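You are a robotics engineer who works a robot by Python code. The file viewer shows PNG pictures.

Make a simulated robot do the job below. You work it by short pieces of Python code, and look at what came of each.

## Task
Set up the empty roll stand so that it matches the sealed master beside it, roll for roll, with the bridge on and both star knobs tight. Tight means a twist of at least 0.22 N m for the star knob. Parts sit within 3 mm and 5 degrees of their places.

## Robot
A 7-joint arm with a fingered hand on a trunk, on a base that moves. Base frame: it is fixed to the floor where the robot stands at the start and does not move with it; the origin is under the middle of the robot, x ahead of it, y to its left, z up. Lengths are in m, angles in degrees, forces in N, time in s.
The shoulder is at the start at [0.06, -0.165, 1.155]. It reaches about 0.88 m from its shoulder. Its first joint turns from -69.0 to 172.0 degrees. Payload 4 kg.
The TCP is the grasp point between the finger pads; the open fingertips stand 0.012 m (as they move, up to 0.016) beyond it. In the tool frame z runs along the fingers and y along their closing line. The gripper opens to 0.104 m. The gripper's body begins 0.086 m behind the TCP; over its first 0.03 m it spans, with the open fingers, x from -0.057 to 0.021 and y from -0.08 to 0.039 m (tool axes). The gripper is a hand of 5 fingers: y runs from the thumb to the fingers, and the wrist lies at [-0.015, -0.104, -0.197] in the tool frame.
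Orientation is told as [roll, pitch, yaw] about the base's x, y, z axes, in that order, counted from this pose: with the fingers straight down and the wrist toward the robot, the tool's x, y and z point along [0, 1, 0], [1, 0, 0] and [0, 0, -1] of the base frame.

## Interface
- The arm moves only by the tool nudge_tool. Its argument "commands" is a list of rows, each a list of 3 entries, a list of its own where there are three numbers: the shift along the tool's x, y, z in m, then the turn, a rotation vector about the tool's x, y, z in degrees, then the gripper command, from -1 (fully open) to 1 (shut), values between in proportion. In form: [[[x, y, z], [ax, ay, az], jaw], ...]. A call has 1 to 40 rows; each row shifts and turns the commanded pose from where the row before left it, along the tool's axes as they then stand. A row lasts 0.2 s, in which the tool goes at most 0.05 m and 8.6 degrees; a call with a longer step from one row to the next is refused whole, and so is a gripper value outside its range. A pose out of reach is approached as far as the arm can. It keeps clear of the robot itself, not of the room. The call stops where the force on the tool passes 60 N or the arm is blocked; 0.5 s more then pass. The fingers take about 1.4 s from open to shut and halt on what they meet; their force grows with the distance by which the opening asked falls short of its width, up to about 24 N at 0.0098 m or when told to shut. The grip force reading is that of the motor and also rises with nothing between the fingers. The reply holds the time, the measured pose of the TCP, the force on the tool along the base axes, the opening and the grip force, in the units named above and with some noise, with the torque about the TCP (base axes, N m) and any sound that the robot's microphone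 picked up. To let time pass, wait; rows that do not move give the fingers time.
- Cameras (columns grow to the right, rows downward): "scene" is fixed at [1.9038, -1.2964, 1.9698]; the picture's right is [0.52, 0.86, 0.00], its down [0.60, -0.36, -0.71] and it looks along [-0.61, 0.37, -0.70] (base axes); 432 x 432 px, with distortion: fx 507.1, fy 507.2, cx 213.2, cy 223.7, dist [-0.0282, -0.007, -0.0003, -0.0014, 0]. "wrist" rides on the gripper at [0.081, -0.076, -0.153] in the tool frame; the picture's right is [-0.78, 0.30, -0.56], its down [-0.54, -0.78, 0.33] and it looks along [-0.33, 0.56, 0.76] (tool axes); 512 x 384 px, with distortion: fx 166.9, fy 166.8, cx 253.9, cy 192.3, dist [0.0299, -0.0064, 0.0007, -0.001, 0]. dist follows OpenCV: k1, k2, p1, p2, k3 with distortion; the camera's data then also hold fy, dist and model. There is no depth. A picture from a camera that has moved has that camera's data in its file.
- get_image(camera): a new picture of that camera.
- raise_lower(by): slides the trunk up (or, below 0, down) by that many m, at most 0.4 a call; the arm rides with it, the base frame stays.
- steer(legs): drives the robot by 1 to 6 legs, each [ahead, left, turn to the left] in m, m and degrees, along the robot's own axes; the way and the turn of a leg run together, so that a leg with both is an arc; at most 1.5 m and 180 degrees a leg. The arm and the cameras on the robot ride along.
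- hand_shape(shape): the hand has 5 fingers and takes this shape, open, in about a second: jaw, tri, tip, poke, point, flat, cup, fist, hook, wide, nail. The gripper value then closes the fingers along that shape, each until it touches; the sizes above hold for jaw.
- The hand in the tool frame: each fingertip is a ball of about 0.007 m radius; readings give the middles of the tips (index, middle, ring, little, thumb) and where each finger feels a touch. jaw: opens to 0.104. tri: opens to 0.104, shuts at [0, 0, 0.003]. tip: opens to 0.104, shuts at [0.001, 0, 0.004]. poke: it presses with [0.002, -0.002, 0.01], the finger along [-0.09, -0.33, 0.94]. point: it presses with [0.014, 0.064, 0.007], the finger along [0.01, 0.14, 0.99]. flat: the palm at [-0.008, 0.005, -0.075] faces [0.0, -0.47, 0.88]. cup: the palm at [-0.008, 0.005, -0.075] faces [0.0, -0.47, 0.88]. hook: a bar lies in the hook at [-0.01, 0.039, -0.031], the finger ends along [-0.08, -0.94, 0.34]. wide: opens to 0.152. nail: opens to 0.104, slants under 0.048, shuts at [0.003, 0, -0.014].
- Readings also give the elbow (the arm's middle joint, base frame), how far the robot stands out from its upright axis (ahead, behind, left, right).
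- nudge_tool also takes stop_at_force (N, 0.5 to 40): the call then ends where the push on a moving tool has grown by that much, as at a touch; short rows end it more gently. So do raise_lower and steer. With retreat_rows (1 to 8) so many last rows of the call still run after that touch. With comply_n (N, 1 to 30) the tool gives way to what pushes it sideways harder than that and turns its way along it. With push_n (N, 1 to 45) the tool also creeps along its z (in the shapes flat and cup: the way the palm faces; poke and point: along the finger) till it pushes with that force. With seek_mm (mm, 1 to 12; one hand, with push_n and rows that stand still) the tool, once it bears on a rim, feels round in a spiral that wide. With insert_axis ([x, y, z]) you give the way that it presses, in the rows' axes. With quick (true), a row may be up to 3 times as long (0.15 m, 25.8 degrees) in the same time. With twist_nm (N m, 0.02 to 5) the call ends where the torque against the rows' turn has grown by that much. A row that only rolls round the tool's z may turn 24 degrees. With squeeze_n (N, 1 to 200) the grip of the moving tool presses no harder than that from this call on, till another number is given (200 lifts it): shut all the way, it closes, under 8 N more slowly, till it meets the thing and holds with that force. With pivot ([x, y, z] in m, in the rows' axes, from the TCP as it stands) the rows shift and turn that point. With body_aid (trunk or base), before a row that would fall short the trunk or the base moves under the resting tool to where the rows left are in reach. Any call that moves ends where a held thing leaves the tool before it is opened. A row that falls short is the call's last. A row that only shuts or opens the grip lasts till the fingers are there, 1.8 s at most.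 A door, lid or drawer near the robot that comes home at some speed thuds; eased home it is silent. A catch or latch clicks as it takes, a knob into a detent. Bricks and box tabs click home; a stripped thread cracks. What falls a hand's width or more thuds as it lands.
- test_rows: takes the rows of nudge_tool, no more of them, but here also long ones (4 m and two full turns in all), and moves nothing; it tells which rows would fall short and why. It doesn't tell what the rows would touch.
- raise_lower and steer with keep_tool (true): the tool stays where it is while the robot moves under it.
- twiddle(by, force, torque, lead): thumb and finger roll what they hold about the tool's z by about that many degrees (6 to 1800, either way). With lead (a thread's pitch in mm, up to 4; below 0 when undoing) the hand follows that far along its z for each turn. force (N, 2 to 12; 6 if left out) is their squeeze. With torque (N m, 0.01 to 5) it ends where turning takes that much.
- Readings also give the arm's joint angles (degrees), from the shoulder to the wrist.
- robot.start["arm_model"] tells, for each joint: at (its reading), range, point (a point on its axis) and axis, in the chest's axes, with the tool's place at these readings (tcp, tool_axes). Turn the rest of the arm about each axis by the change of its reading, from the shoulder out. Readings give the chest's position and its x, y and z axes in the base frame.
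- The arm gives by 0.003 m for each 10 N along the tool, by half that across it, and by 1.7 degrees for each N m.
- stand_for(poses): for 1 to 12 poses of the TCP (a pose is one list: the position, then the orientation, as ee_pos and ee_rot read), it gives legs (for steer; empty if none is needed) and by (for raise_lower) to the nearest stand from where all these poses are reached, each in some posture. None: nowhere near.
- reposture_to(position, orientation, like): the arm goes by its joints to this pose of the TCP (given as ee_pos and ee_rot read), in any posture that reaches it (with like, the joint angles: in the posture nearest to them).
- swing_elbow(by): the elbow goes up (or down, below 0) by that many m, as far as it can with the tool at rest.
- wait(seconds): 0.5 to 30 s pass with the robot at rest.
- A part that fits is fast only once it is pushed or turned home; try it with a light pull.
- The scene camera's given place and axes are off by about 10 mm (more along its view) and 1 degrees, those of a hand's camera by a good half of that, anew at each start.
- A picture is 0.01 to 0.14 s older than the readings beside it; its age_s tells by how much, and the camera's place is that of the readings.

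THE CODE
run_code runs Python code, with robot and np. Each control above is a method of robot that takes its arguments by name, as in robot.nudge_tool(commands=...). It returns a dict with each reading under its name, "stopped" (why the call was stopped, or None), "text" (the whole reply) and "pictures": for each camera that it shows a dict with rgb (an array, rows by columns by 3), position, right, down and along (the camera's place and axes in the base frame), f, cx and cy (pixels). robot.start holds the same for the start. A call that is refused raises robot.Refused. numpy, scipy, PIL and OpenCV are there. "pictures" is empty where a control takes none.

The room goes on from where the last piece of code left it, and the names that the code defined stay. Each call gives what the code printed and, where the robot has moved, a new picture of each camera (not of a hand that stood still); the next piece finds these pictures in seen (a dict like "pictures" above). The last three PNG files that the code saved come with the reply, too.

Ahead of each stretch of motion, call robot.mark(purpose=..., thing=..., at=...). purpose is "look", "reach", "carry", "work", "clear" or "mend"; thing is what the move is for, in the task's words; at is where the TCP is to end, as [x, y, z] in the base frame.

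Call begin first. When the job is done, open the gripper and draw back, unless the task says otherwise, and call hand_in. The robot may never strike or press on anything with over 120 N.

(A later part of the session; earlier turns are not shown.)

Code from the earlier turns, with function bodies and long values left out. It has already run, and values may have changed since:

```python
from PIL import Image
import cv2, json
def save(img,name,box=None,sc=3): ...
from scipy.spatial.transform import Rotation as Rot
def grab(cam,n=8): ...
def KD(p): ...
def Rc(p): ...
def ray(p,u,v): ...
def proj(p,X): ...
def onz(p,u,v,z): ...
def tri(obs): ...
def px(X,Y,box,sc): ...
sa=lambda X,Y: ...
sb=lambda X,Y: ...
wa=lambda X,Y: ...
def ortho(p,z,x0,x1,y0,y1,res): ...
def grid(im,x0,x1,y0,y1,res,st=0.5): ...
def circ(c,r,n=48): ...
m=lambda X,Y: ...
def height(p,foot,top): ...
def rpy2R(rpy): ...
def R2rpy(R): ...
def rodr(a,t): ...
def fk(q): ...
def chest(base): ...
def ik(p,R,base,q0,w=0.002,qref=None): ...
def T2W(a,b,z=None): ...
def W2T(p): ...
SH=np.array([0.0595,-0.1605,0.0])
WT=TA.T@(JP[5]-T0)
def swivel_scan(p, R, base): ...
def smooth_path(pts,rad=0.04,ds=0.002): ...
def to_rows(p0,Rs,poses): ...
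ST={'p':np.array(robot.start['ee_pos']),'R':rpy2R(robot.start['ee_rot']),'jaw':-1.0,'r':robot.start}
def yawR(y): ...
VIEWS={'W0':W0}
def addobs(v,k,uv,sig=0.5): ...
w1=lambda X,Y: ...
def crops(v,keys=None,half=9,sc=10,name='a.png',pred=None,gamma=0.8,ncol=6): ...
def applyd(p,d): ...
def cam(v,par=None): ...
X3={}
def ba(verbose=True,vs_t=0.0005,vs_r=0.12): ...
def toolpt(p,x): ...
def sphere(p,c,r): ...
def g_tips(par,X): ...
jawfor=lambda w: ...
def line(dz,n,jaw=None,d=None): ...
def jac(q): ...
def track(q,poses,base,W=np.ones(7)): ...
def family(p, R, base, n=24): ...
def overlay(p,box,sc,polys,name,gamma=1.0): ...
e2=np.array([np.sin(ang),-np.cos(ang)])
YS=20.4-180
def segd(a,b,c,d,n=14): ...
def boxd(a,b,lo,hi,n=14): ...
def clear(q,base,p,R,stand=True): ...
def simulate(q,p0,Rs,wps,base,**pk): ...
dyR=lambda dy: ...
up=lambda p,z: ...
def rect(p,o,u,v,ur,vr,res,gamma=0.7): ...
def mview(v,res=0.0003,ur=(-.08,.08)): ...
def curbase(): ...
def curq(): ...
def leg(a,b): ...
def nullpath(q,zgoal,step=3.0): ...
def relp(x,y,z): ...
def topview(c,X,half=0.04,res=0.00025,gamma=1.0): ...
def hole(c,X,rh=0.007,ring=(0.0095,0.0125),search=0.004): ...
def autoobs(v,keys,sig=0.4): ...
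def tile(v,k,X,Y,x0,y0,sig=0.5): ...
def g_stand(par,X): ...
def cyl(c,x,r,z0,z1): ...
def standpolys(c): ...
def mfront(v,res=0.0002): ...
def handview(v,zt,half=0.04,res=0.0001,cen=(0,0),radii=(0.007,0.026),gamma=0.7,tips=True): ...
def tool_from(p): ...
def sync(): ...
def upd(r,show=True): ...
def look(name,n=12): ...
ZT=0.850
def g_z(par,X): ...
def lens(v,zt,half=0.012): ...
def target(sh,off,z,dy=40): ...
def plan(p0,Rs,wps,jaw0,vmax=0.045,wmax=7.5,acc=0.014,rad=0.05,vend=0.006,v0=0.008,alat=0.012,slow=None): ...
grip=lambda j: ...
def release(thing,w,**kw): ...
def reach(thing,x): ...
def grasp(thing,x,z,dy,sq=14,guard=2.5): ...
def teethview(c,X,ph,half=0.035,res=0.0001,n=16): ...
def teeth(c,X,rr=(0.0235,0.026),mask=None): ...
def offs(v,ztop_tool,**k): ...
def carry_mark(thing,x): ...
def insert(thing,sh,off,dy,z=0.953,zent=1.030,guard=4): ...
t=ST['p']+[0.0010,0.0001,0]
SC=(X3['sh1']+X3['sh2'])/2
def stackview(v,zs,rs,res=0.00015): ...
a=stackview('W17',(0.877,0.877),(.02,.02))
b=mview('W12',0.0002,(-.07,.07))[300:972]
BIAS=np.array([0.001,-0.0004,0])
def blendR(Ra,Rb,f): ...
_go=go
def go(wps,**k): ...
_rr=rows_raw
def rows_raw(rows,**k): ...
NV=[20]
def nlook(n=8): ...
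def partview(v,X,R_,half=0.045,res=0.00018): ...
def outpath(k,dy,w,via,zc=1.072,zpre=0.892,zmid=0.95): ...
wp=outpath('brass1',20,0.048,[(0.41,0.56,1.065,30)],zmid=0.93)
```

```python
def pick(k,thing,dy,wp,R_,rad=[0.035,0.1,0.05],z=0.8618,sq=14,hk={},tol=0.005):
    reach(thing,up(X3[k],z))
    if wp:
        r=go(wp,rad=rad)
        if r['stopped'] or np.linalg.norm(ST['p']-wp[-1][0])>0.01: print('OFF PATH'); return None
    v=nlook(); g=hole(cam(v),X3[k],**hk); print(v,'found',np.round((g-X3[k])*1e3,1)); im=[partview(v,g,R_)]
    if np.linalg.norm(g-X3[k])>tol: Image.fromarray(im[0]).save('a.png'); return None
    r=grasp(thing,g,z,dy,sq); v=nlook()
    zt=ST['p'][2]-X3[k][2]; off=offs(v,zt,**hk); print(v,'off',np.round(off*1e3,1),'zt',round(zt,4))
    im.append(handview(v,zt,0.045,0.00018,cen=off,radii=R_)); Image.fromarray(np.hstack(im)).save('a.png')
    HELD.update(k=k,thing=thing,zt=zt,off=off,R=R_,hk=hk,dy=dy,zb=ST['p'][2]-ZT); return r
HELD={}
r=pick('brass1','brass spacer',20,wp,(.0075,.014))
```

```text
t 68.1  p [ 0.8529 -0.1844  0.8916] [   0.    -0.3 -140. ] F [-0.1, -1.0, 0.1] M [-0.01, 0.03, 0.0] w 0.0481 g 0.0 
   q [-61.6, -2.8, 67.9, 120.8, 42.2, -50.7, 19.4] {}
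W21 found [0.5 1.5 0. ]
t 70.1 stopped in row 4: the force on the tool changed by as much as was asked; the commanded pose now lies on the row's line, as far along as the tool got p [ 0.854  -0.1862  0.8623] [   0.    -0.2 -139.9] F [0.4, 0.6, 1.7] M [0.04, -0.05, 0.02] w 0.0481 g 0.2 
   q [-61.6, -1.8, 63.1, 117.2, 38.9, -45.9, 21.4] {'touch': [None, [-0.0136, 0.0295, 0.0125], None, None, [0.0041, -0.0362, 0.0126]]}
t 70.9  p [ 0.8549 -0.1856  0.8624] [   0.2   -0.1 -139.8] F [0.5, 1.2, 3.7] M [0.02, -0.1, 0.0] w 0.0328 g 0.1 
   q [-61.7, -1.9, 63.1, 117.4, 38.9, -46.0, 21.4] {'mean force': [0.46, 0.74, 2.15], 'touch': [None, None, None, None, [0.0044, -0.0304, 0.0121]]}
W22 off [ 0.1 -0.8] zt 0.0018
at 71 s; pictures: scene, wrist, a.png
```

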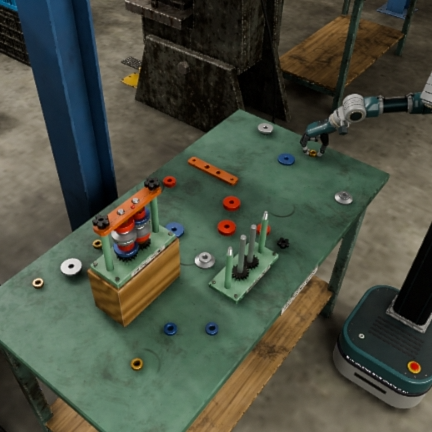

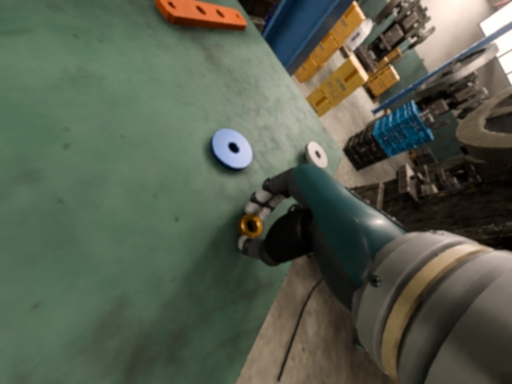

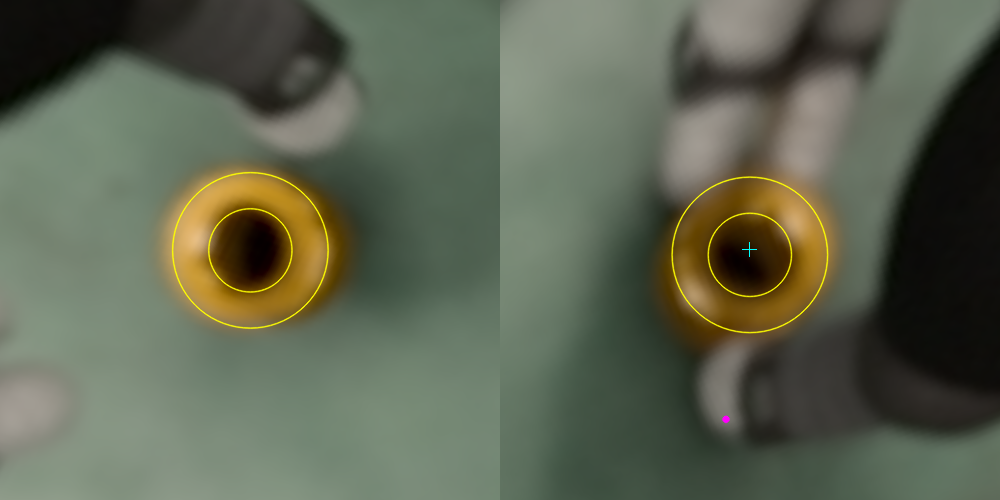

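```python
print(r['fingertips'])
r=rows_raw(line(0.001,1)+grip(1.0)+grip(1.0),squeeze_n=14); print(r['fingertips'])
def heldview(save_=True):
    v=nlook(); H=HELD; H['off']=offs(v,H['zt'],**H['hk']); print(v,'off',np.round(H['off']*1e3,1))
    im=handview(v,H['zt'],0.045,0.00018,cen=H['off'],radii=H['R'])
    if save_: Image.fromarray(im).save('a.png')
    return im
HELD['zt']=ST['p'][2]-X3['brass1'][2]; heldview();
```

```text
[[0.0094, 0.0216, 0.0041], [-0.0095, 0.0227, 0.0039], [-0.0255, -0.0067, -0.056], [-0.0357, -0.0082, -0.0621], [0.0001, -0.0274, 0.0028]]
t 72.4  p [ 0.8544 -0.1858  0.8623] [   0.2   -0.2 -139.8] F [1.0, -1.0, 0.2] M [-0.01, -0.06, 0.0] w 0.0185 g 13.9 
   q [-61.7, -2.0, 63.1, 117.3, 38.9, -45.9, 21.4] {'mean force': [0.08, 0.09, 0.92], 'touch': [[0.0057, 0.0122, 0.0042], [-0.0068, 0.0102, 0.005], None, None, [0.0008, -0.0149, 0.0027]]}
[[0.0081, 0.0155, 0.0039], [-0.0089, 0.0148, 0.0033], [-0.0244, -0.0062, -0.0621], [-0.0368, -0.0059, -0.067], [-0.0002, -0.0194, 0.0035]]
W23 off [ 0.2 -0.8]
at 72 s; pictures: scene, wrist, a.png
```

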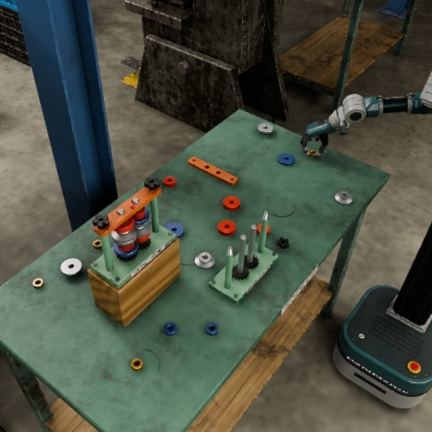

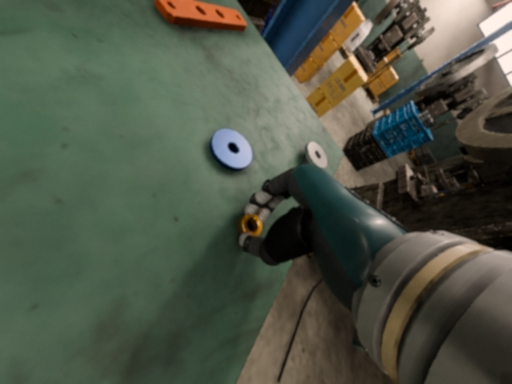

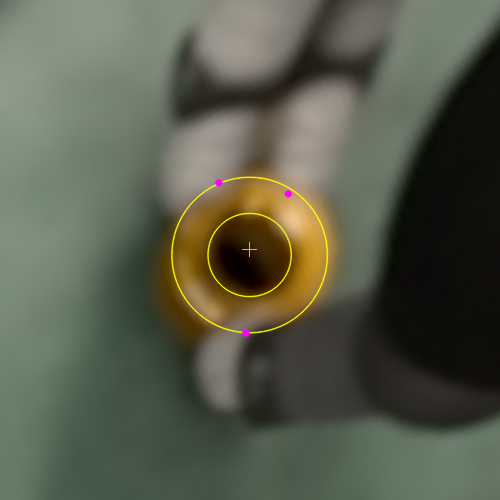

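```python
def inpath(sh,via,dy=40,zlift=0.95,zstop=1.042,zc=1.072):
    p=ST['p']; t=target(sh,HELD['off'],zstop,dy)+BIAS
    return [(up(p,zlift),ST['R'],None)]+[(up(T2W(a,b),z),dyR(d),None) for a,b,z,d in via]+[(up(t,zc),dyR(dy),None),(t,None,None)]
def place(sh,wp,dy=40,z=0.953,rad=[0.06,0.1,0.025],wopen=None,auto=True,zent=1.032):
    H=HELD; carry_mark(H['thing'],target(sh,H['off'],z,dy))
    if wp:
        r=go(wp,rad=rad)
        if r['stopped'] or np.linalg.norm(ST['p']-wp[-1][0])>0.01 or r['grasp_force']<5: print('OFF PATH'); return None
    o0=H['off']; im=heldview()
    if np.linalg.norm(H['off']-o0)>0.002 and auto: print('SLIPPED'); return None
    if not auto: H['off']=o0
    r=insert(H['thing'],sh,H['off'],dy,z=z,zent=zent,guard=7)
    if r['stopped'] and ST['p'][2]>z+0.004: print('STOPPED'); return None
    return finish(sh,wopen,im)
LEVEL={'sh1':0.877,'sh2':0.877}
def finish(sh,wopen=None,im=None):
    H=HELD; r=release(H['thing'],wopen or 2*H['R'][1]+0.011); v=nlook(); S=grab('scene',6); VIEWS['Sx']=S
    LEVEL[sh]+=X3[H['k']][2]-ZT; LEVEL[sh+'r']=H.get('rtop',H['R'][1])
    zs=(LEVEL['sh2'],LEVEL['sh1']); rs=(LEVEL.get('sh2r',.02),LEVEL.get('sh1r',.02))
    ims=[stackview(v,zs,rs)[:672],stackview('Sx',zs,rs)[:672]]
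    Image.fromarray(np.hstack(ims)).save('b.png'); print(LEVEL); return r
wp=inpath('sh1',[(0.42,0.555,1.068,32)],zlift=0.93)
r=place('sh1',wp)
```

```text
t 77.8  p [ 1.1703 -0.6845  1.0404] [   0.1    0.2 -119.4] F [0.1, -0.1, 0.3] M [0.0, 0.01, 0.0] w 0.0185 g 13.9 
   q [34.3, 52.8, -20.1, 100.2, 26.4, -97.7, 62.1] {'touch': [[0.006, 0.0114, 0.0043], [-0.0076, 0.011, 0.0039], None, None, [0.0002, -0.0139, 0.0028]]}
W24 off [-2.8  0.6]
SLIPPED
at 78 s; pictures: scene, wrist, a.png
```

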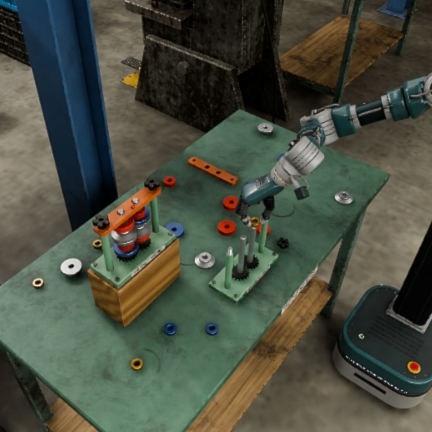

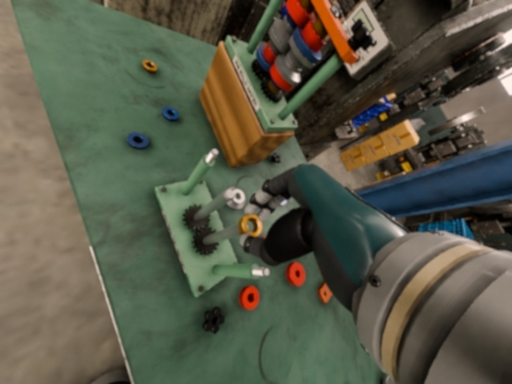

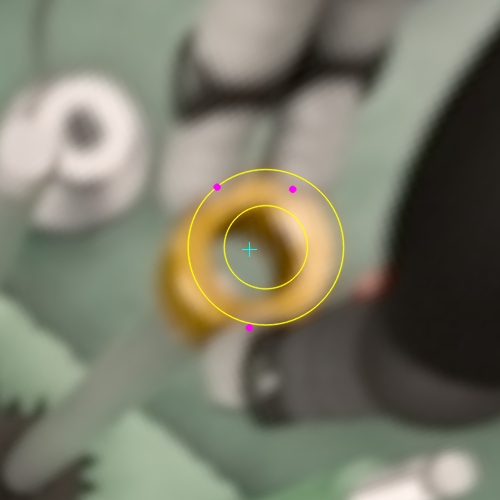

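```python
def place(sh,wp,dy=40,z=0.953,rad=[0.06,0.1,0.025],wopen=None,zent=1.032,stop=False):
    H=HELD; carry_mark(H['thing'],target(sh,H['off'],z,dy)); f0=np.array(ST['r']['fingertips'])[[0,1,4]]
    if wp:
        r=go(wp,rad=rad)
        if r['stopped'] or np.linalg.norm(ST['p']-wp[-1][0])>0.01 or r['grasp_force']<5: print('OFF PATH'); return None
    f1=np.array(ST['r']['fingertips'])[[0,1,4]]; d=(f1[0]+f1[1])/4+f1[2]/2-((f0[0]+f0[1])/4+f0[2]/2); print('tips moved',np.round(d*1e3,1))
    v=nlook(); Image.fromarray(handview(v,H['zt'],0.045,0.00018,cen=H['off'],radii=H['R'])).save('a.png')
    if stop or np.linalg.norm(d)>0.002 or np.abs(f1-f0).max()>0.004: print('CHECK'); return None
    r=insert(H['thing'],sh,H['off'],dy,z=z,zent=zent,guard=7)
    if r['stopped'] and ST['p'][2]>z+0.004: print('STOPPED'); return None
    return finish(sh,wopen)
HELD['off']=np.array([0.0,-0.0008])
r=place('sh1',None)
```

```text
tips moved [0. 0. 0.]
t 81.7  p [ 1.1688 -0.6839  0.9528] [  -0.1   -0.  -119.5] F [-1.8, -0.7, 0.1] M [-0.03, 0.0, -0.01] w 0.0171 g 14.2 
   q [26.1, 50.9, -22.4, 96.0, 21.4, -86.9, 66.2] {'touch': [[0.0058, 0.0119, 0.0039], [-0.0071, 0.011, 0.0039], None, None, [0.0, -0.014, 0.0026]]}
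   miss [-1.   0.  -0.2]
t 83.4  p [ 1.1684 -0.6837  0.9532] [  -0.1   -0.  -119.5] F [-0.2, 0.0, -0.6] M [0.0, -0.03, 0.04] w 0.0381 g 0.1 
   q [26.0, 51.0, -22.3, 96.1, 21.5, -86.9, 66.2] {'mean force': [-0.55, -0.33, -0.07]}
{'sh1': np.float64(0.8876329480305164), 'sh2': 0.877, 'sh1r': 0.014}
at 83 s; pictures: scene, wrist, a.png, b.png
```

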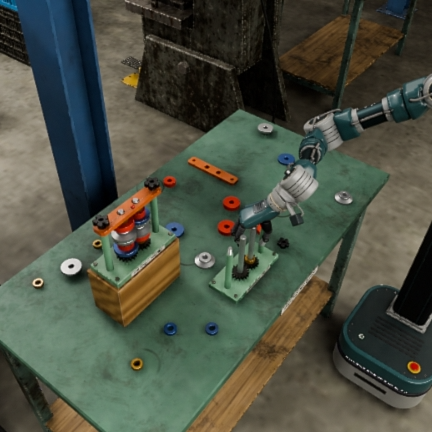

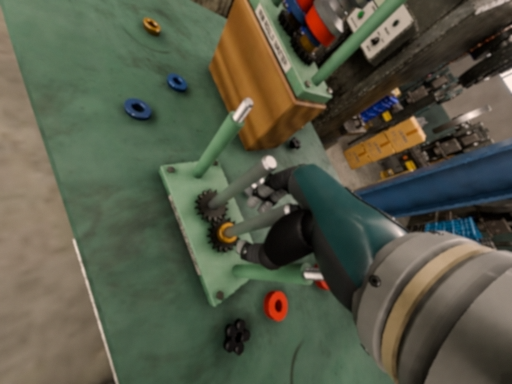

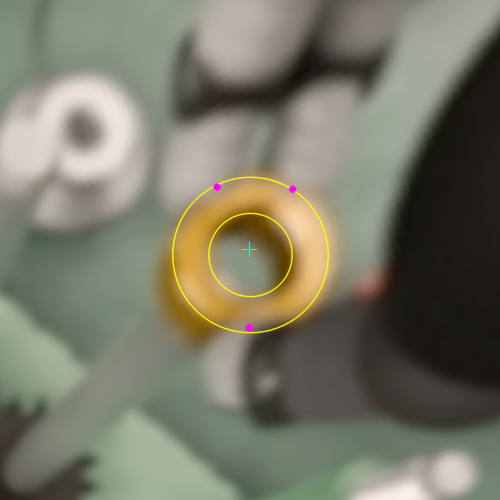

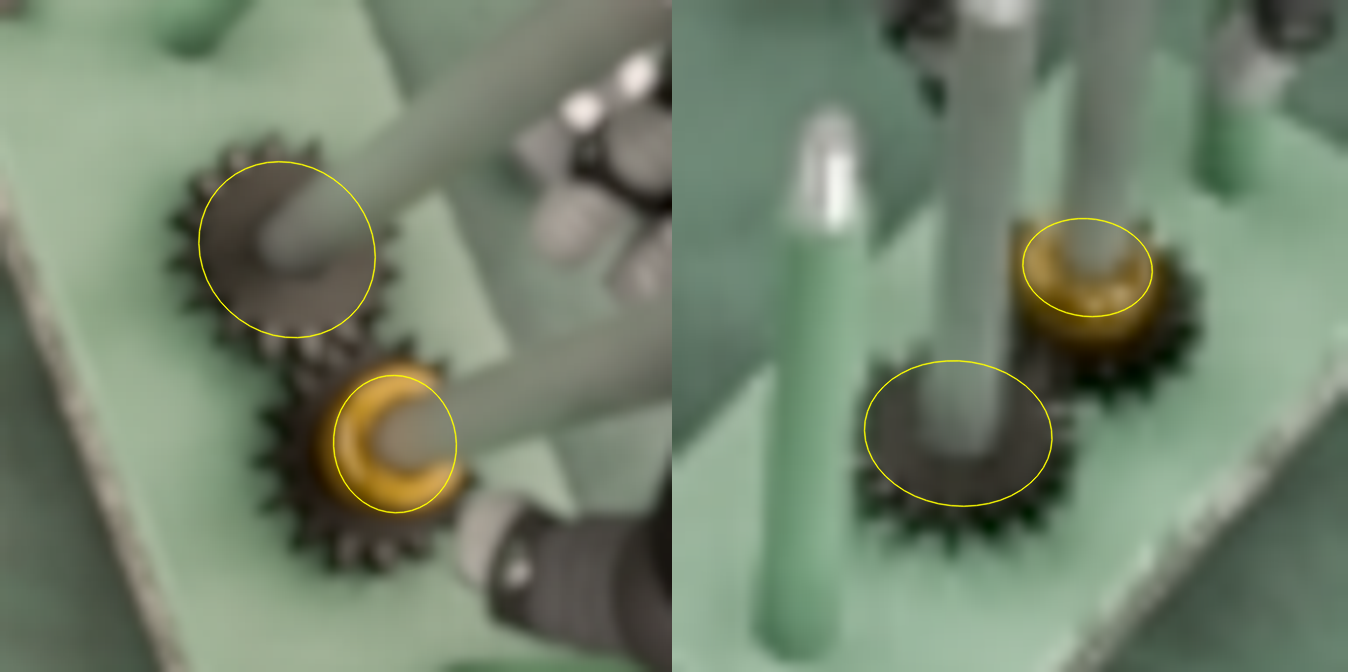

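```python
BIAS=np.array([0.0002,-0.0002,0])
def trip(q,base,ps,k,dy,via,zmid=0.95):
    x=X3[k]; V=[(up(T2W(a,b),z),dyR(d),None) for a,b,z,d in via]
    q1,p1,R1,s1=simulate(q,ps,dyR(40),V+[(up(x,zmid),dyR(dy),None),(up(x,0.862),None,None)],base,rad=0.06)
    q2,p2,R2,s2=simulate(q1,p1,R1,[(up(x,zmid),dyR(dy),None)]+V[::-1]+[(ps,dyR(40),None)],base,rad=0.06)
    c_,Rb_=chest(base); print('  ',k,s1.replace('np.float64',''),'d %.3f'%np.linalg.norm(p1+R1@WT-c_-Rb_@SH),'|',s2.split(' clear')[0]); return q2
for b2,cz in((0.40,1.35),(0.44,1.38)):
    base=(*T2W(0.907,b2),YS+90,cz); print('base',b2,cz)
    ps=up(X3['sh2'],1.07); fam=family(ps,dyR(40),base); q=fam[3][1]; print([np.round(f[1]) for f in fam[2:5]])
    for k,dy,via in(('brass4',60,[(0.51,0.90,1.07,45)]),('blueS',30,[(0.545,0.87,1.07,30)]),('blue2',35,[(0.33,0.68,1.07,35)]),('redS2',5,[(0.33,0.6,1.07,25)]),('redL2',60,[(0.37,0.59,1.07,60)]),('coneC',100,[(0.38,0.72,1.08,90)]),('coneC',-90,[(0.38,0.72,1.08,-60)]),('blue1',-20,[(0.4,0.5,1.06,20)]),('coneB',0,[(0.54,0.5,1.06,20)])):
        trip(q,base,ps,k,dy,via)
```

```text
base 0.4 1.35
[array([ -16.,   23.,   39.,  142.,   15., -106.,   32.]), array([ -26.,   34.,   38.,  142.,   22., -101.,   46.]), array([-37.,  45.,  39., 142.,  28., -95.,  59.])]
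   brass4 n14 q[ 44  27 -15  33  17 -42  22] margin 3(j4) step 11 clear ((0.043), 'h6-post2') d 0.643 | n14 q[ -27   35   38  142   23 -101   47] margin 2(j4) step 11
   blueS n12 q[  5  30  -9  94  -5 -81  72] margin 3(j4) step 10 clear ((0.041), 'h6-post2') d 0.479 | n12 q[ -27   34   38  142   23 -101   47] margin 2(j4) step 10
   blue2 n12 q[-20  34  43  78  29 -51  16] margin 3(j4) step 8 clear ((0.044), 'h4-sh1') d 0.539 | n12 q[ -26   34   38  142   22 -101   46] margin 2(j4) step 8
   redS2 n16 q[-16  47  58  41  26 -43  20] margin 2(j4) step 10 clear ((0.042), 'h4-sh1') d 0.631 | n16 q[ -26   34   38  142   22 -101   46] margin 2(j4) step 10
   redL2 n12 q[-38  14  55 101  51 -53 -22] margin 2(j4) step 11 clear ((0.022), 'h10-post1') d 0.452 | n12 q[ -27   34   38  142   23 -101   47] margin 2(j4) step 11
   coneC n17 q[-25  35  38  86  71 -60 -52] margin 2(j4) step 9 clear ((0.019), 'h10-sh1') d 0.512 | n17 q[ -27   35   38  142   23 -101   47] margin 2(j4) step 9
   coneC n27 q[  19   21   36   65  -22 -120  132] margin -28(j6) step 6 clear ((-0.025), 'h10-block') d 0.577 | n27 q[ -26   34   38  142   22 -101   46] margin -28(j6) step 6
   blue1 n18 q[-45  -2  88  85  32 -49  22] margin 0(j4) step 7 clear ((0.031), 'h4-post1') d 0.512 | n18 q[ -26   34   38  142   22 -101   46] margin 0(j4) step 7
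   coneB n16 q[-74 -36  49 114  35 -18  20] margin -19(j1) step 12 clear ((0.031), 'h6-post1') d 0.391 | n16 q[ -26   34   38  142   22 -101   46] margin -19(j1) step 12
base 0.44 1.38
[array([-24.,  14.,  45., 144.,  15., -97.,  26.]), array([-34.,  24.,  42., 144.,  20., -93.,  40.]), array([-45.,  34.,  42., 144.,  23., -87.,  53.])]
   brass4 n14 q[ 33  27  -8  44  14 -44  22] margin 1(j4) step 11 clear ((0.043), 'h6-post2') d 0.626 | n14 q[-35  24  42 144  20 -92  41] margin 0(j4) step 11
   blueS n12 q[ -3  23  -1  96 -11 -76  67] margin 0(j4) step 9 clear ((0.041), 'h6-post2') d 0.469 | n12 q[-35  24  42 144  20 -92  40] margin 0(j4) step 9
   blue2 n12 q[-23  31  46  76  31 -46  11] margin 1(j4) step 8 clear ((0.044), 'h4-sh1') d 0.546 | n12 q[-34  24  42 144  20 -93  40] margin 0(j4) step 8
   redS2 n16 q[-16  47  59  33  32 -36  11] margin 0(j4) step 11 clear ((0.042), 'h4-sh1') d 0.645 | n16 q[-34  24  42 144  20 -93  40] margin 0(j4) step 11
   redL2 n12 q[-43  14  53  96  58 -45 -28] margin 0(j4) step 11 clear ((0.022), 'h10-post1') d 0.472 | n12 q[-35  24  42 144  20 -92  40] margin 0(j4) step 11
   coneC n17 q[-31  33  38  84  76 -56 -58] margin 0(j4) step 9 clear ((0.019), 'h10-sh1') d 0.519 | n17 q[-35  24  42 144  20 -92  41] margin 0(j4) step 9
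   coneC n27 q[  16   16   45   68  -29 -115  126] margin -23(j6) step 7 clear ((-0.025), 'h10-block') d 0.569 | n27 q[-34  23  42 144  20 -93  40] margin -23(j6) step 7
   blue1 n18 q[-49   0  83  74  39 -39  19] margin 0(j4) step 7 clear ((0.031), 'h4-post1') d 0.551 | n18 q[-34  24  42 144  20 -93  40] margin 0(j4) step 7
   coneB n16 q[-76 -29  44 104  42  -9  17] margin -21(j1) step 10 clear ((0.031), 'h6-post1') d 0.439 | n16 q[-34  23  42 144  20 -93  40] margin -21(j1) step 10
at 83 s; pictures: none, as the robot has not moved
```

```python
for b2,cz in((0.25,1.29),(0.25,1.32)):
    base=(*T2W(0.907,b2),YS+90,cz); print('base',b2,cz)
    ps=up(X3['sh1'],1.065); fam=family(ps,dyR(40),base); q=fam[4][1]; print([np.round(f[1]) for f in fam[2:6]])
    for k,dy,via in(('blueS',30,[(0.545,0.87,1.065,30)]),('blueS2',45,[(0.5,0.87,1.065,40)]),('blue2',40,[(0.33,0.68,1.065,35)]),('redS2',15,[(0.33,0.6,1.065,25)]),('redL2',55,[(0.37,0.59,1.065,55)]),('coneC',100,[(0.38,0.72,1.075,90)]),('blue1',0,[(0.4,0.5,1.06,20)]),('coneA',-15,[(0.4,0.5,1.06,20)]),('redS1',40,[(0.455,0.52,1.06,40)])):
        trip(q,base,ps,k,dy,via)
```

```text
base 0.25 1.29
[array([   7.,   36.,   22.,  129.,   14., -116.,   39.]), array([   1.,   48.,   19.,  129.,   26., -111.,   53.]), array([  -6.,   61.,   18.,  129.,   35., -104.,   66.]), array([-18.,  73.,  21., 129.,  43., -95.,  77.])]
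   blueS n13 q[ 38  32 -32  67   8 -80  75] margin 6(j6) step 13 clear ((0.034), 'h6-post2') d 0.574 | n13 q[  -7   62   18  129   36 -103   67] margin 6(j6) step 13
   blueS2 n13 q[ 52  29 -30  34  15 -53  46] margin 11(j6) step 12 clear ((0.019), 'fa-post2') d 0.643 | n13 q[  -7   62   18  129   36 -103   67] margin 12(j6) step 12
   blue2 n12 q[ -1  54  14  67  35 -53  30] margin 12(j6) step 7 clear ((0.041), 'h4-sh1') d 0.573 | n12 q[  -7   61   18  129   35 -103   66] margin 11(j6) step 7
   redS2 n15 q[ -2  57  32  40  33 -47  25] margin 11(j6) step 10 clear ((0.034), 'h4-post1') d 0.634 | n15 q[  -7   62   18  129   36 -103   67] margin 11(j6) step 10
   redL2 n11 q[-28  33  39 103  35 -60  14] margin 13(j6) step 12 clear ((0.014), 'h10-post1') d 0.443 | n11 q[  -7   62   18  129   36 -103   67] margin 11(j6) step 12
   coneC n17 q[ -2  52  12  75  72 -56 -36] margin 13(j6) step 10 clear ((0.019), 'h10-sh1') d 0.548 | n17 q[  -7   62   18  129   36 -103   67] margin 11(j6) step 10
   blue1 n17 q[-45  -2  81 107  32 -60  19] margin 7(j6) step 9 clear ((0.03), 'h4-post1') d 0.426 | n17 q[  -7   61   18  129   35 -103   66] margin 7(j6) step 9
   coneA n21 q[-43  24  91  66  33 -55  17] margin 7(j6) step 9 clear ((0.03), 'h4-post1') d 0.575 | n21 q[  -6   61   18  129   35 -104   66] margin 7(j6) step 9
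   redS1 n11 q[-39  21  35 124  14 -67  39] margin 4(j4) step 10 clear ((0.033), 'h4-post1') d 0.343 | n11 q[  -7   61   18  129   35 -103   66] margin 4(j4) step 10
base 0.25 1.32
[array([   3.,   33.,   22.,  128.,   12., -110.,   39.]), array([  -3.,   46.,   19.,  128.,   22., -106.,   53.]), array([  -9.,   58.,   16.,  128.,   31., -100.,   66.]), array([-18.,  71.,  17., 128.,  38., -92.,  77.])]
   blueS n13 q[ 37  29 -31  62   5 -75  75] margin 9(j6) step 12 clear ((0.034), 'h6-post2') d 0.586 | n13 q[ -10   59   16  128   32 -100   67] margin 9(j6) step 12
   blueS2 n13 q[ 54  25 -29  23  13 -46  45] margin 15(j6) step 11 clear ((0.03), 'fa-post2') d 0.654 | n13 q[ -10   59   16  128   32 -100   67] margin 15(j6) step 11
   blue2 n12 q[  1  52  11  62  34 -48  29] margin 16(j6) step 7 clear ((0.041), 'h4-sh1') d 0.585 | n12 q[ -10   59   16  128   31 -100   66] margin 15(j6) step 7
   redS2 n15 q[  4  57  27  32  34 -42  23] margin 15(j6) step 10 clear ((0.034), 'h4-post1') d 0.645 | n15 q[ -10   59   16  128   32 -100   67] margin 15(j6) step 10
   redL2 n11 q[-29  35  35  99  34 -54  16] margin 16(j4) step 12 clear ((0.014), 'h10-post1') d 0.459 | n11 q[ -10   59   16  128   31 -100   66] margin 15(j6) step 12
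   coneC n17 q[ -1  51   8  71  74 -52 -39] margin 16(j4) step 10 clear ((0.019), 'h10-sh1') d 0.561 | n17 q[-10  59  16 128  32 -99  67] margin 15(j6) step 10
   blue1 n17 q[-50   0  73 103  31 -52  26] margin 9(j4) step 9 clear ((0.03), 'h4-post1') d 0.443 | n17 q[ -10   59   16  128   31 -100   66] margin 9(j4) step 9
   coneA n21 q[-46  24  84  62  36 -48  21] margin 10(j4) step 8 clear ((0.03), 'h4-post1') d 0.587 | n21 q[ -10   59   16  128   31 -100   66] margin 10(j4) step 8
   redS1 n11 q[-40  23  31 120  11 -62  44] margin 5(j4) step 10 clear ((0.033), 'h4-post1') d 0.364 | n11 q[ -10   59   16  128   31 -100   66] margin 5(j4) step 10
at 83 s; pictures: none, as the robot has not moved
```

```python
def drive(b2,be1=0.907,**kw):
    lg=leg(curbase()[:3],(*T2W(be1,b2),YS+90)); r=upd(robot.steer(legs=[lg],**kw)); b=curbase(); print('   base',W2T(b),round(b[2]-YS-90,1),'hand',W2T(ST['p'])); return r
def grasp(thing,x,z,dy,sq=14,guard=2.5):
    reach(thing,up(x,z))
    r=go([(up(x,min(ST['p'][2]-0.004,z+0.016)),dyR(dy),None),(up(x,z),None,None)],kw=dict(stop_at_force=guard),vmax=0.01,rad=0.006)
    if r['stopped'] and ST['p'][2]>z+0.002: print('STOPPED HIGH'); return None
    pre=line(0.001,1) if (r['stopped'] or r.get('touch')) else []
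    r=rows_raw(pre+grip(1.0)+grip(1.0),squeeze_n=sq)
    if r['grasp_force']<0.6*sq: print('NO GRIP')
    return r
k='brass4'; x=X3[k]; reach('brass spacer',up(x,0.8626))
r=go([(up(ST['p'],1.07),ST['R'],None),(up(T2W(0.495,0.765),1.065),dyR(55),jawfor(0.048))],rad=0.035)
r=drive(0.40)
wp=[(up(x,0.97),dyR(60),None),(up(x,0.892),None,None)]
pp=go(wp,test=True,rad=0.05)
```

```text
t 85.7  p [ 1.2036 -0.7888  1.0648] [   0.     0.1 -104.7] F [-0.3, 0.1, -0.4] M [0.01, -0.04, 0.01] w 0.046 g 0.1 
   q [52.9, 43.3, -26.8, 74.7, 27.6, -84.6, 39.5] {}
t 88.4  p [ 1.3078 -1.067   1.0654] [   0.1   -0.1 -104.7] F [-0.3, 0.6, -0.6] M [0.04, 0.03, -0.03] w 0.046 g 0.0 
   q [52.6, 43.5, -26.7, 75.3, 27.7, -84.7, 39.7] {}
   base [0.9063 0.3992] -0.1 hand [0.4958 1.0626]
7 every row is in reach | q [ 44.  38. -28.  53.  28. -56.  31.] margin 33 j6 clear (np.float64(0.034), 'fa-post2') row 6 [ 1.2852 -1.0921  0.892 ] end (np.float64(0.034), 'fa-post2')
at 88 s; pictures: scene, wrist
```

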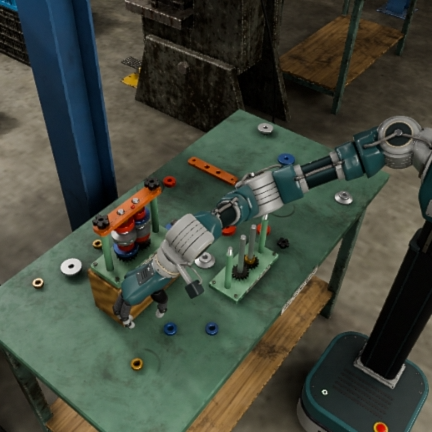

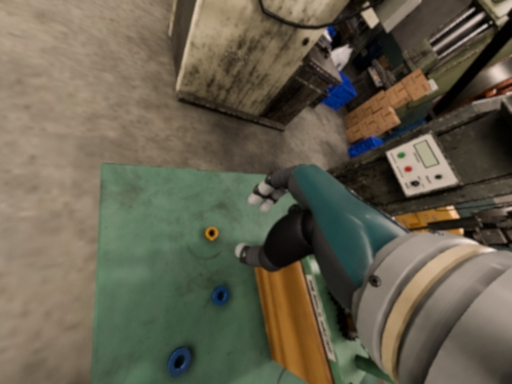

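```python
v=nlook(); VL=v; c=cam(v)
for uv in[(178,98),(283,130),(170,35)]: print(W2T(onz(c,*uv,0)))
for uv in[(102,164)]: print('table corner',W2T(onz(c,*uv,ZT)))
r=pick('brass4','brass spacer',60,wp,(.0075,.014),rad=0.05,z=0.8626)
```

```text
[0.2571 2.3637]
[-1.0723  2.3764]
[0.2627 3.1381]
table corner [0.6483 1.2342]
t 90.2  p [ 1.2861 -1.0946  0.8913] [ -0.1  -0.1 -99.6] F [-0.7, -0.2, -0.3] M [0.01, 0.02, -0.01] w 0.046 g 0.1 
   q [44.3, 37.6, -27.2, 53.6, 26.5, -57.1, 31.3] {}
W28 found [ 0.1 -2.   0. ]
t 91.8  p [ 1.2849 -1.0939  0.863 ] [ -0.2  -0.  -99.5] F [-0.1, 0.3, -0.6] M [0.03, 0.02, -0.04] w 0.046 g 0.2 
   q [43.8, 35.9, -27.4, 48.9, 25.9, -52.7, 30.6] {}
t 93.7  p [ 1.2853 -1.094   0.8633] [ -0.2  -0.1 -99.5] F [0.5, 0.3, 0.1] M [0.02, -0.01, -0.01] w 0.0202 g 10.4 
   q [43.7, 35.9, -27.4, 49.0, 25.9, -52.7, 30.6] {'mean force': [-0.06, -0.09, -0.08], 'touch': [[0.007, 0.0136, 0.0041], [-0.006, 0.0125, 0.0044], None, None, [0.0003, -0.0136, 0.0029]]}
W29 off [1.  1.5] zt 0.0034
at 94 s; pictures: scene, wrist, a.png
```

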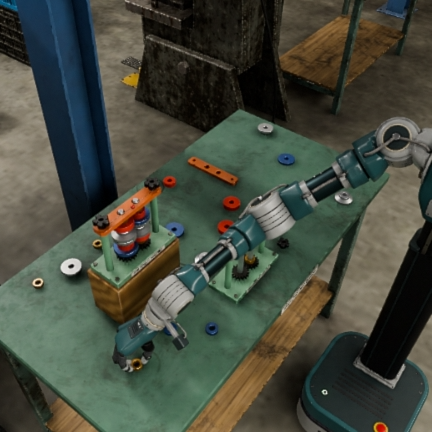

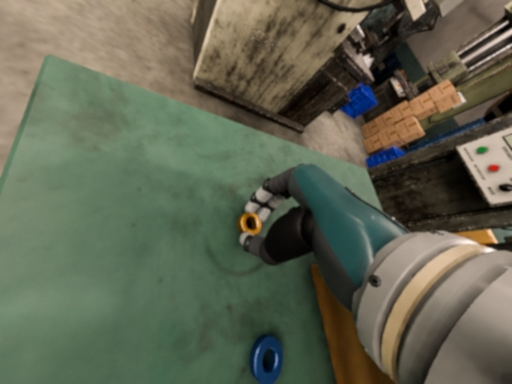

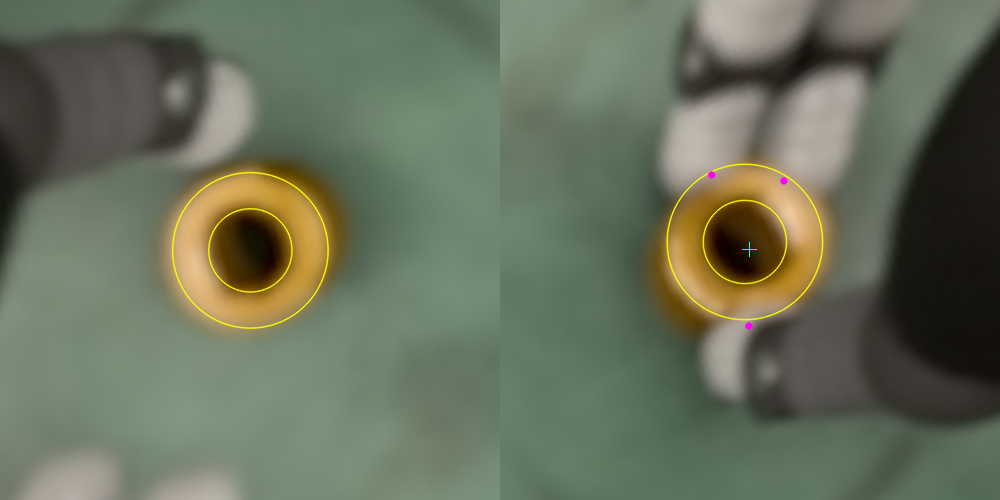

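```python
def touchoff(r,R_):
    t=r['touch']; a,b,c_=[np.array(t[i]) for i in(0,1,4)]; h=abs(a[0]-b[0])/2
    return np.array([((a[0]+b[0])/2+c_[0])/2,((a[1]+b[1])/2+c_[1]+R_-np.sqrt(R_**2-h*h))/2])
HELD['off']=np.array([0.0012,0.0006]); HELD['zt']=0.002; X3['brass4'][2]=0.861
t=target('sh2',HELD['off'],1.06); carry_mark('brass spacer',up(t,0.953))
r=go([(up(ST['p'],0.99),ST['R'],None),(t+0.15*np.r_[e2,0],dyR(40),None)],rad=0.08)
r=drive(0.25); print(touchoff(r,0.014))
r=place('sh2',None,zent=1.04)
```

```text
t 96.4  p [ 1.2381 -0.8676  1.0596] [   0.2    0.1 -119.4] F [0.2, 0.3, 0.0] M [-0.02, -0.02, 0.01] w 0.0195 g 9.9 
   q [9.5, 68.0, -2.3, 121.4, 37.7, -98.5, 72.3] {'touch': [[0.007, 0.0126, 0.0041], [-0.0063, 0.0114, 0.0049], None, None, [0.0002, -0.0141, 0.003]]}
t 98.3  p [ 1.1856 -0.7274  1.0601] [   0.1    0.  -119.4] F [0.1, -0.1, -1.3] M [0.03, 0.02, 0.0] w 0.0195 g 9.5 
   q [9.5, 68.0, -2.3, 121.3, 37.7, -98.6, 72.3] {'touch': [[0.0068, 0.0132, 0.0039], [-0.0057, 0.0128, 0.0038], None, None, [-0.0001, -0.0134, 0.0028]]}
   base [0.9065 0.2493] -0.1 hand [0.4997 0.7016]
[0.0002 0.0005]
tips moved [0. 0. 0.]
t 103.2  p [ 1.186  -0.7264  0.9548] [   0.2   -0.  -119.3] F [1.2, -3.5, 0.9] M [-0.03, 0.03, 0.02] w 0.0204 g 14.3 
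   q [-1.0, 61.8, -6.5, 116.6, 25.4, -86.6, 75.2] {'touch': [[0.0077, 0.0138, 0.0042], [-0.0052, 0.0133, 0.004], None, None, [-0.0003, -0.0116, 0.0027]]}
   miss [ 0.3 -0.1  1.8]
t 105.2  p [ 1.1851 -0.7242  0.9539] [   0.1    0.2 -119.5] F [-0.3, 0.3, 0.2] M [-0.02, 0.0, -0.02] w 0.0387 g 0.1 
   q [-0.7, 61.7, -6.6, 116.4, 25.5, -86.7, 75.1] {'mean force': [-0.3, -1.04, 0.21]}
{'sh1': np.float64(0.8876329480305164), 'sh2': np.float64(0.888), 'sh1r': 0.014, 'sh2r': 0.014}
at 105 s; pictures: scene, wrist, a.png, b.png
```

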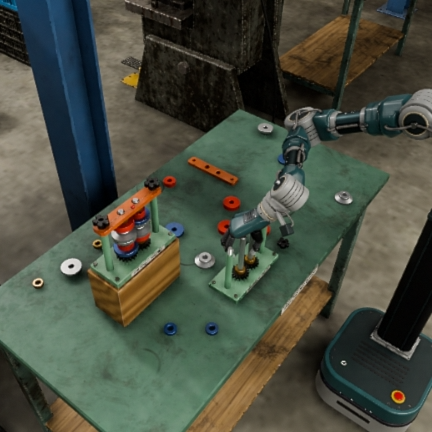

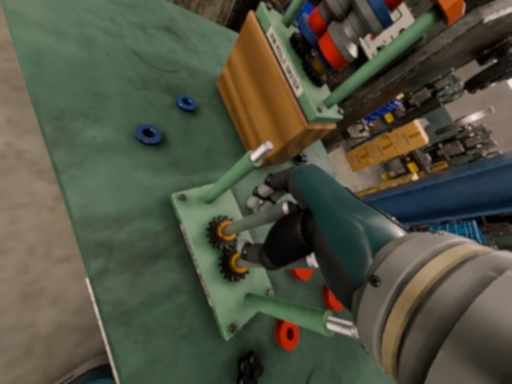

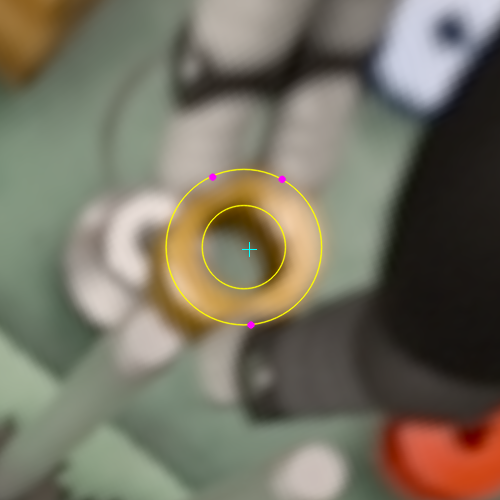

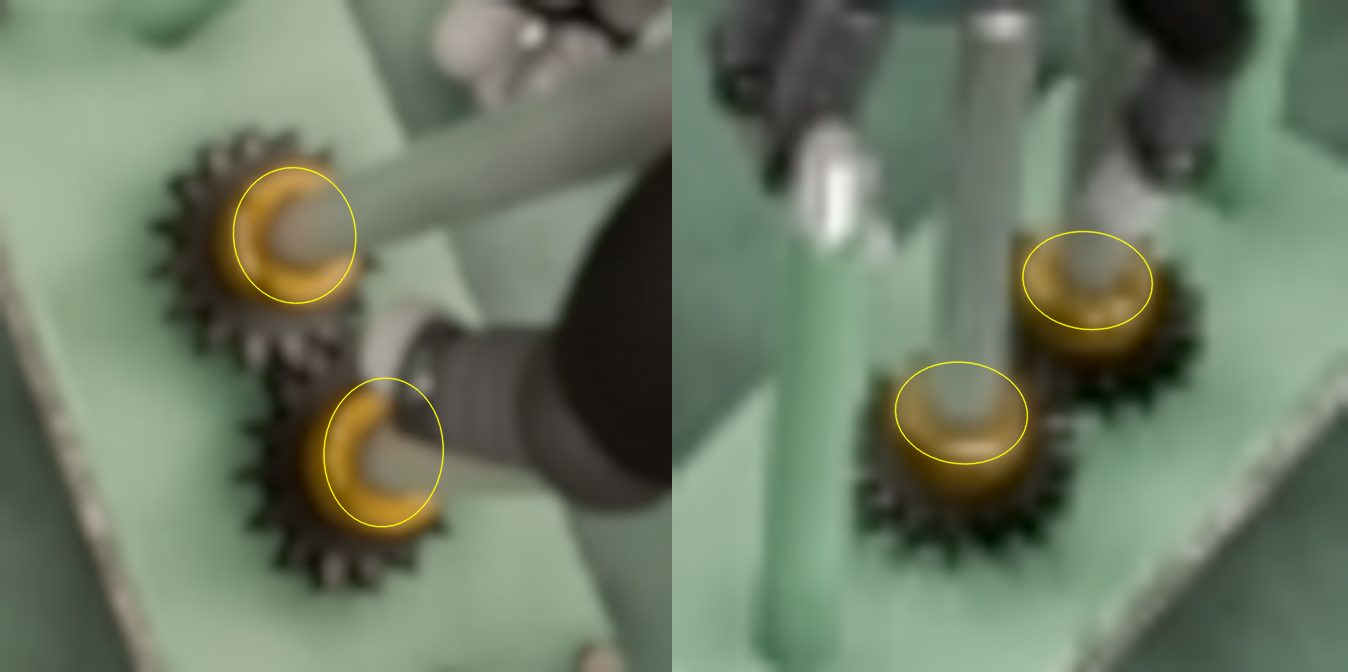

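```python
ims=[]
for v,k,R_ in((VL,'blueS',.017),(VL,'blueS2',.017),('W9','blue1',.030),('W11','blue2',.030),('W10','redL1',.028),('W8','redL2',.028),('W10','redS1',.019),('W10','redS2',.019)):
    g=hole(cam(v),X3[k]); ims.append(partview(v,g,(R_,),0.04,0.00025)); print(k,np.round((g-X3[k])*1e3,1),round(X3[k][2]-ZT,4))
Image.fromarray(np.vstack([np.hstack(ims[:4]),np.hstack(ims[4:])])).save('a.png')
wp=outpath('blueS2',45,0.054,[(0.50,0.87,1.068,42)],zmid=0.96)
pp=go(wp,test=True,rad=[0.035,0.08,0.05])
```

```text
blueS [-0.3 -0.   0. ] 0.0077
blueS2 [-0.3 -0.8  0. ] 0.0077
blue1 [0. 0. 0.] 0.0094
blue2 [ 0.  -0.7  0. ] 0.0093
redL1 [ 0.1 -0.   0. ] 0.0151
redL2 [ 0.2 -0.6  0. ] 0.0151
redS1 [ 0.2 -0.   0. ] 0.0155
redS2 [-0.7 -0.3  0. ] 0.0155
15 every row is in reach | q [ 53.  32. -32.  40.  18. -58.  47.] margin 14 j6 clear (np.float64(0.004), 'h8-sh1') row 0 [ 1.1851 -0.7242  0.9688] end (np.float64(0.036), 'h2-block')
at 105 s; pictures: scene, wrist, a.png
```

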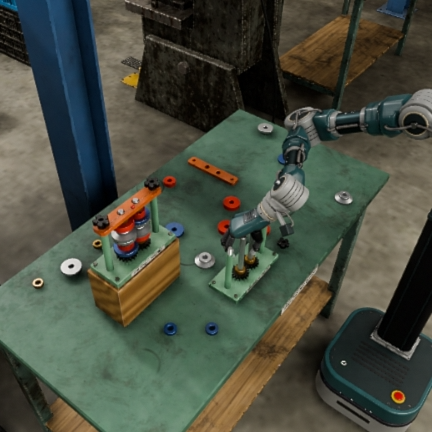

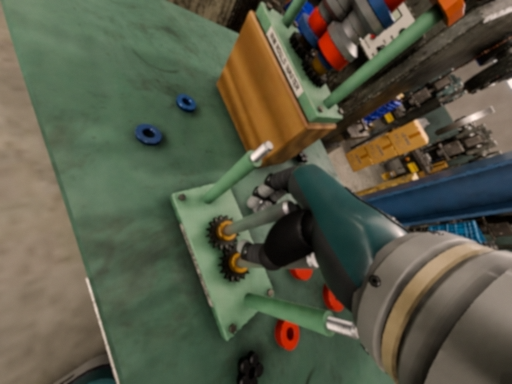

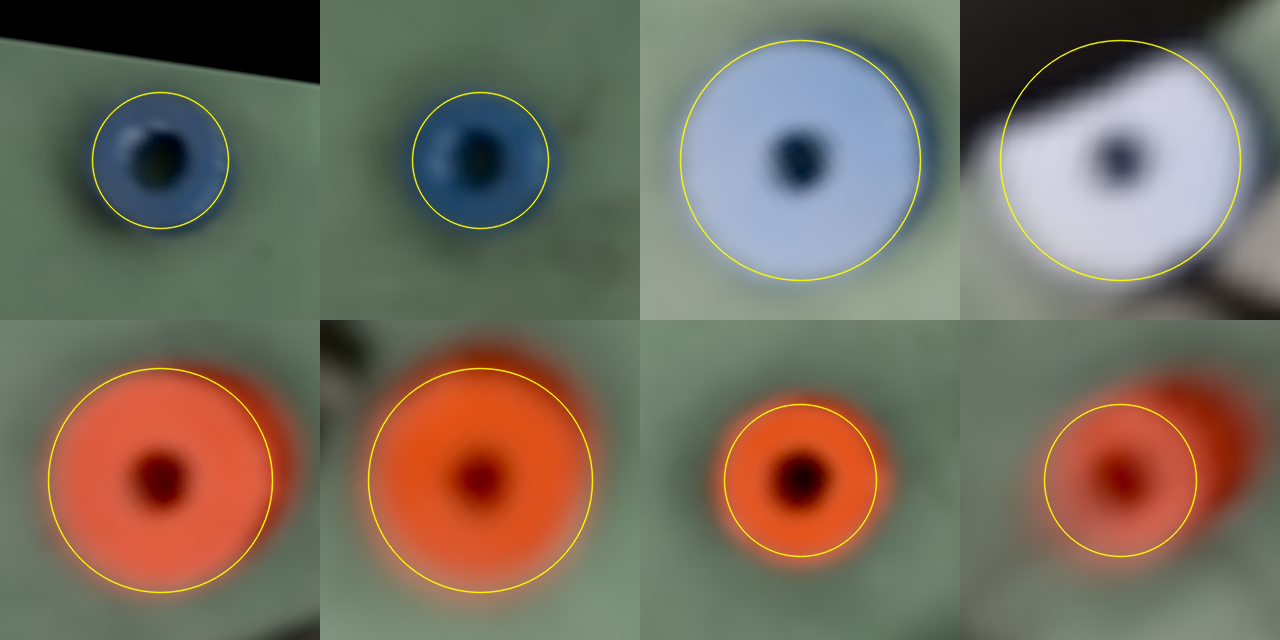

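```python
X3['blueS2'][2]=X3['blueS'][2]=X3['blue1'][2]=X3['blue2'][2]=0.8595
r=pick('blueS2','small blue roll',45,wp,(.0075,.017),rad=[0.035,0.08,0.05],z=0.8624)
if r: print(touchoff(r,.017))
```

```text
t 109.0  p [ 1.2401 -0.9788  0.8917] [   0.1   -0.1 -114.6] F [0.1, 0.4, 0.6] M [-0.03, 0.02, 0.0] w 0.0529 g 0.0 
   q [52.4, 31.2, -30.2, 40.6, 16.2, -58.7, 46.5] {}
W32 found [-0.4 -1.7  0. ]
t 110.6  p [ 1.2366 -0.9751  0.8628] [   0.1   -0.  -114.6] F [-0.1, 0.3, 0.3] M [0.0, 0.03, 0.0] w 0.0529 g 0.1 
   q [51.6, 29.8, -30.2, 36.1, 15.3, -54.2, 46.9] {'touch': [None, [-0.0134, 0.0329, 0.0121], None, None, None]}
t 112.4  p [ 1.2365 -0.9752  0.8632] [   0.1   -0.  -114.7] F [0.4, 0.5, -0.3] M [-0.01, 0.02, 0.02] w 0.0252 g 10.7 
   q [51.6, 29.8, -30.2, 36.3, 15.3, -54.4, 46.9] {'mean force': [-0.3, -0.19, 0.08], 'touch': [[0.0083, 0.0153, 0.0036], [-0.0051, 0.0128, 0.004], None, None, [0.0019, -0.0167, 0.004]]}
W33 off [ 2.6 -0.4] zt 0.0037
[ 0.0017 -0.0006]
at 112 s; pictures: scene, wrist, a.png
```

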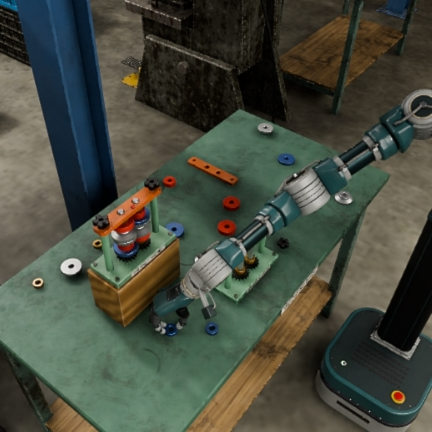

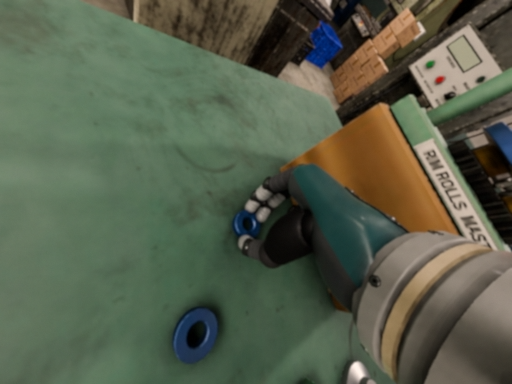

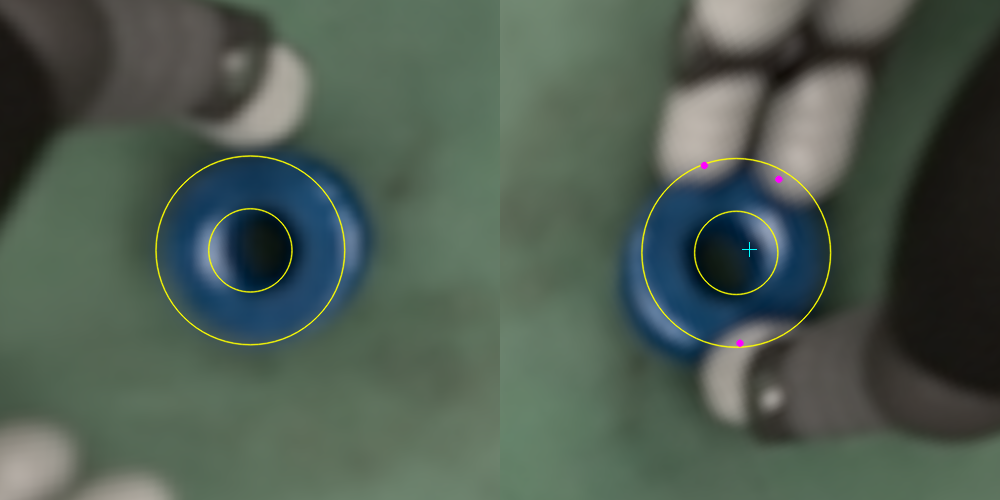

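```python
HELD['off']=np.array([0.0021,-0.0004])
def place(sh,wp,dy=40,z=0.953,rad=[0.06,0.1,0.025],wopen=None,zent=1.032,stop=False):
    H=HELD; carry_mark(H['thing'],target(sh,H['off'],z,dy)); f0=np.array(ST['r']['fingertips'])[[0,1,4]]
    if wp:
        r=go(wp,rad=rad,v0=0.004,slow=lambda a:0.012 if a[2]<0.878 else 1)
        if r['stopped'] or np.linalg.norm(ST['p']-wp[-1][0])>0.01 or r['grasp_force']<5: print('OFF PATH'); return None
    f1=np.array(ST['r']['fingertips'])[[0,1,4]]; d=(f1[0]+f1[1])/4+f1[2]/2-((f0[0]+f0[1])/4+f0[2]/2); print('tips moved',np.round(d*1e3,1),'touchoff',touchoff(ST['r'],H.get('rg',H['R'][1])))
    v=nlook(); Image.fromarray(handview(v,H['zt'],0.045,0.00018,cen=H['off'],radii=H['R'])).save('a.png')
    if stop or np.linalg.norm(d)>0.002 or np.abs(f1-f0).max()>0.004: print('CHECK'); return None
    r=insert(H['thing'],sh,H['off'],dy,z=z,zent=zent,guard=7)
    if r['stopped'] and ST['p'][2]>z+0.004: print('STOPPED'); return None
    return finish(sh,wopen)
wp=inpath('sh1',[(0.50,0.87,1.068,42)],zlift=0.96,zc=1.068)
r=place('sh1',wp,rad=[0.05,0.08,0.025],stop=True)
```

```text
t 116.7  p [ 1.1687 -0.6822  1.0424] [  -0.4   -0.1 -119.5] F [-0.4, -0.2, 0.2] M [0.01, 0.06, -0.01] w 0.0213 g 13.8 
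   q [-12.4, 67.0, 15.6, 129.1, 36.3, -97.4, 73.3] {'touch': [[0.0081, 0.0123, 0.0045], [-0.0039, 0.0088, 0.0076], None, None, [0.0025, -0.0184, 0.0111]]}
tips moved [ 0.   0.4 -0.4] touchoff [ 0.0023 -0.0034]
CHECK
at 117 s; pictures: scene, wrist, a.png
```

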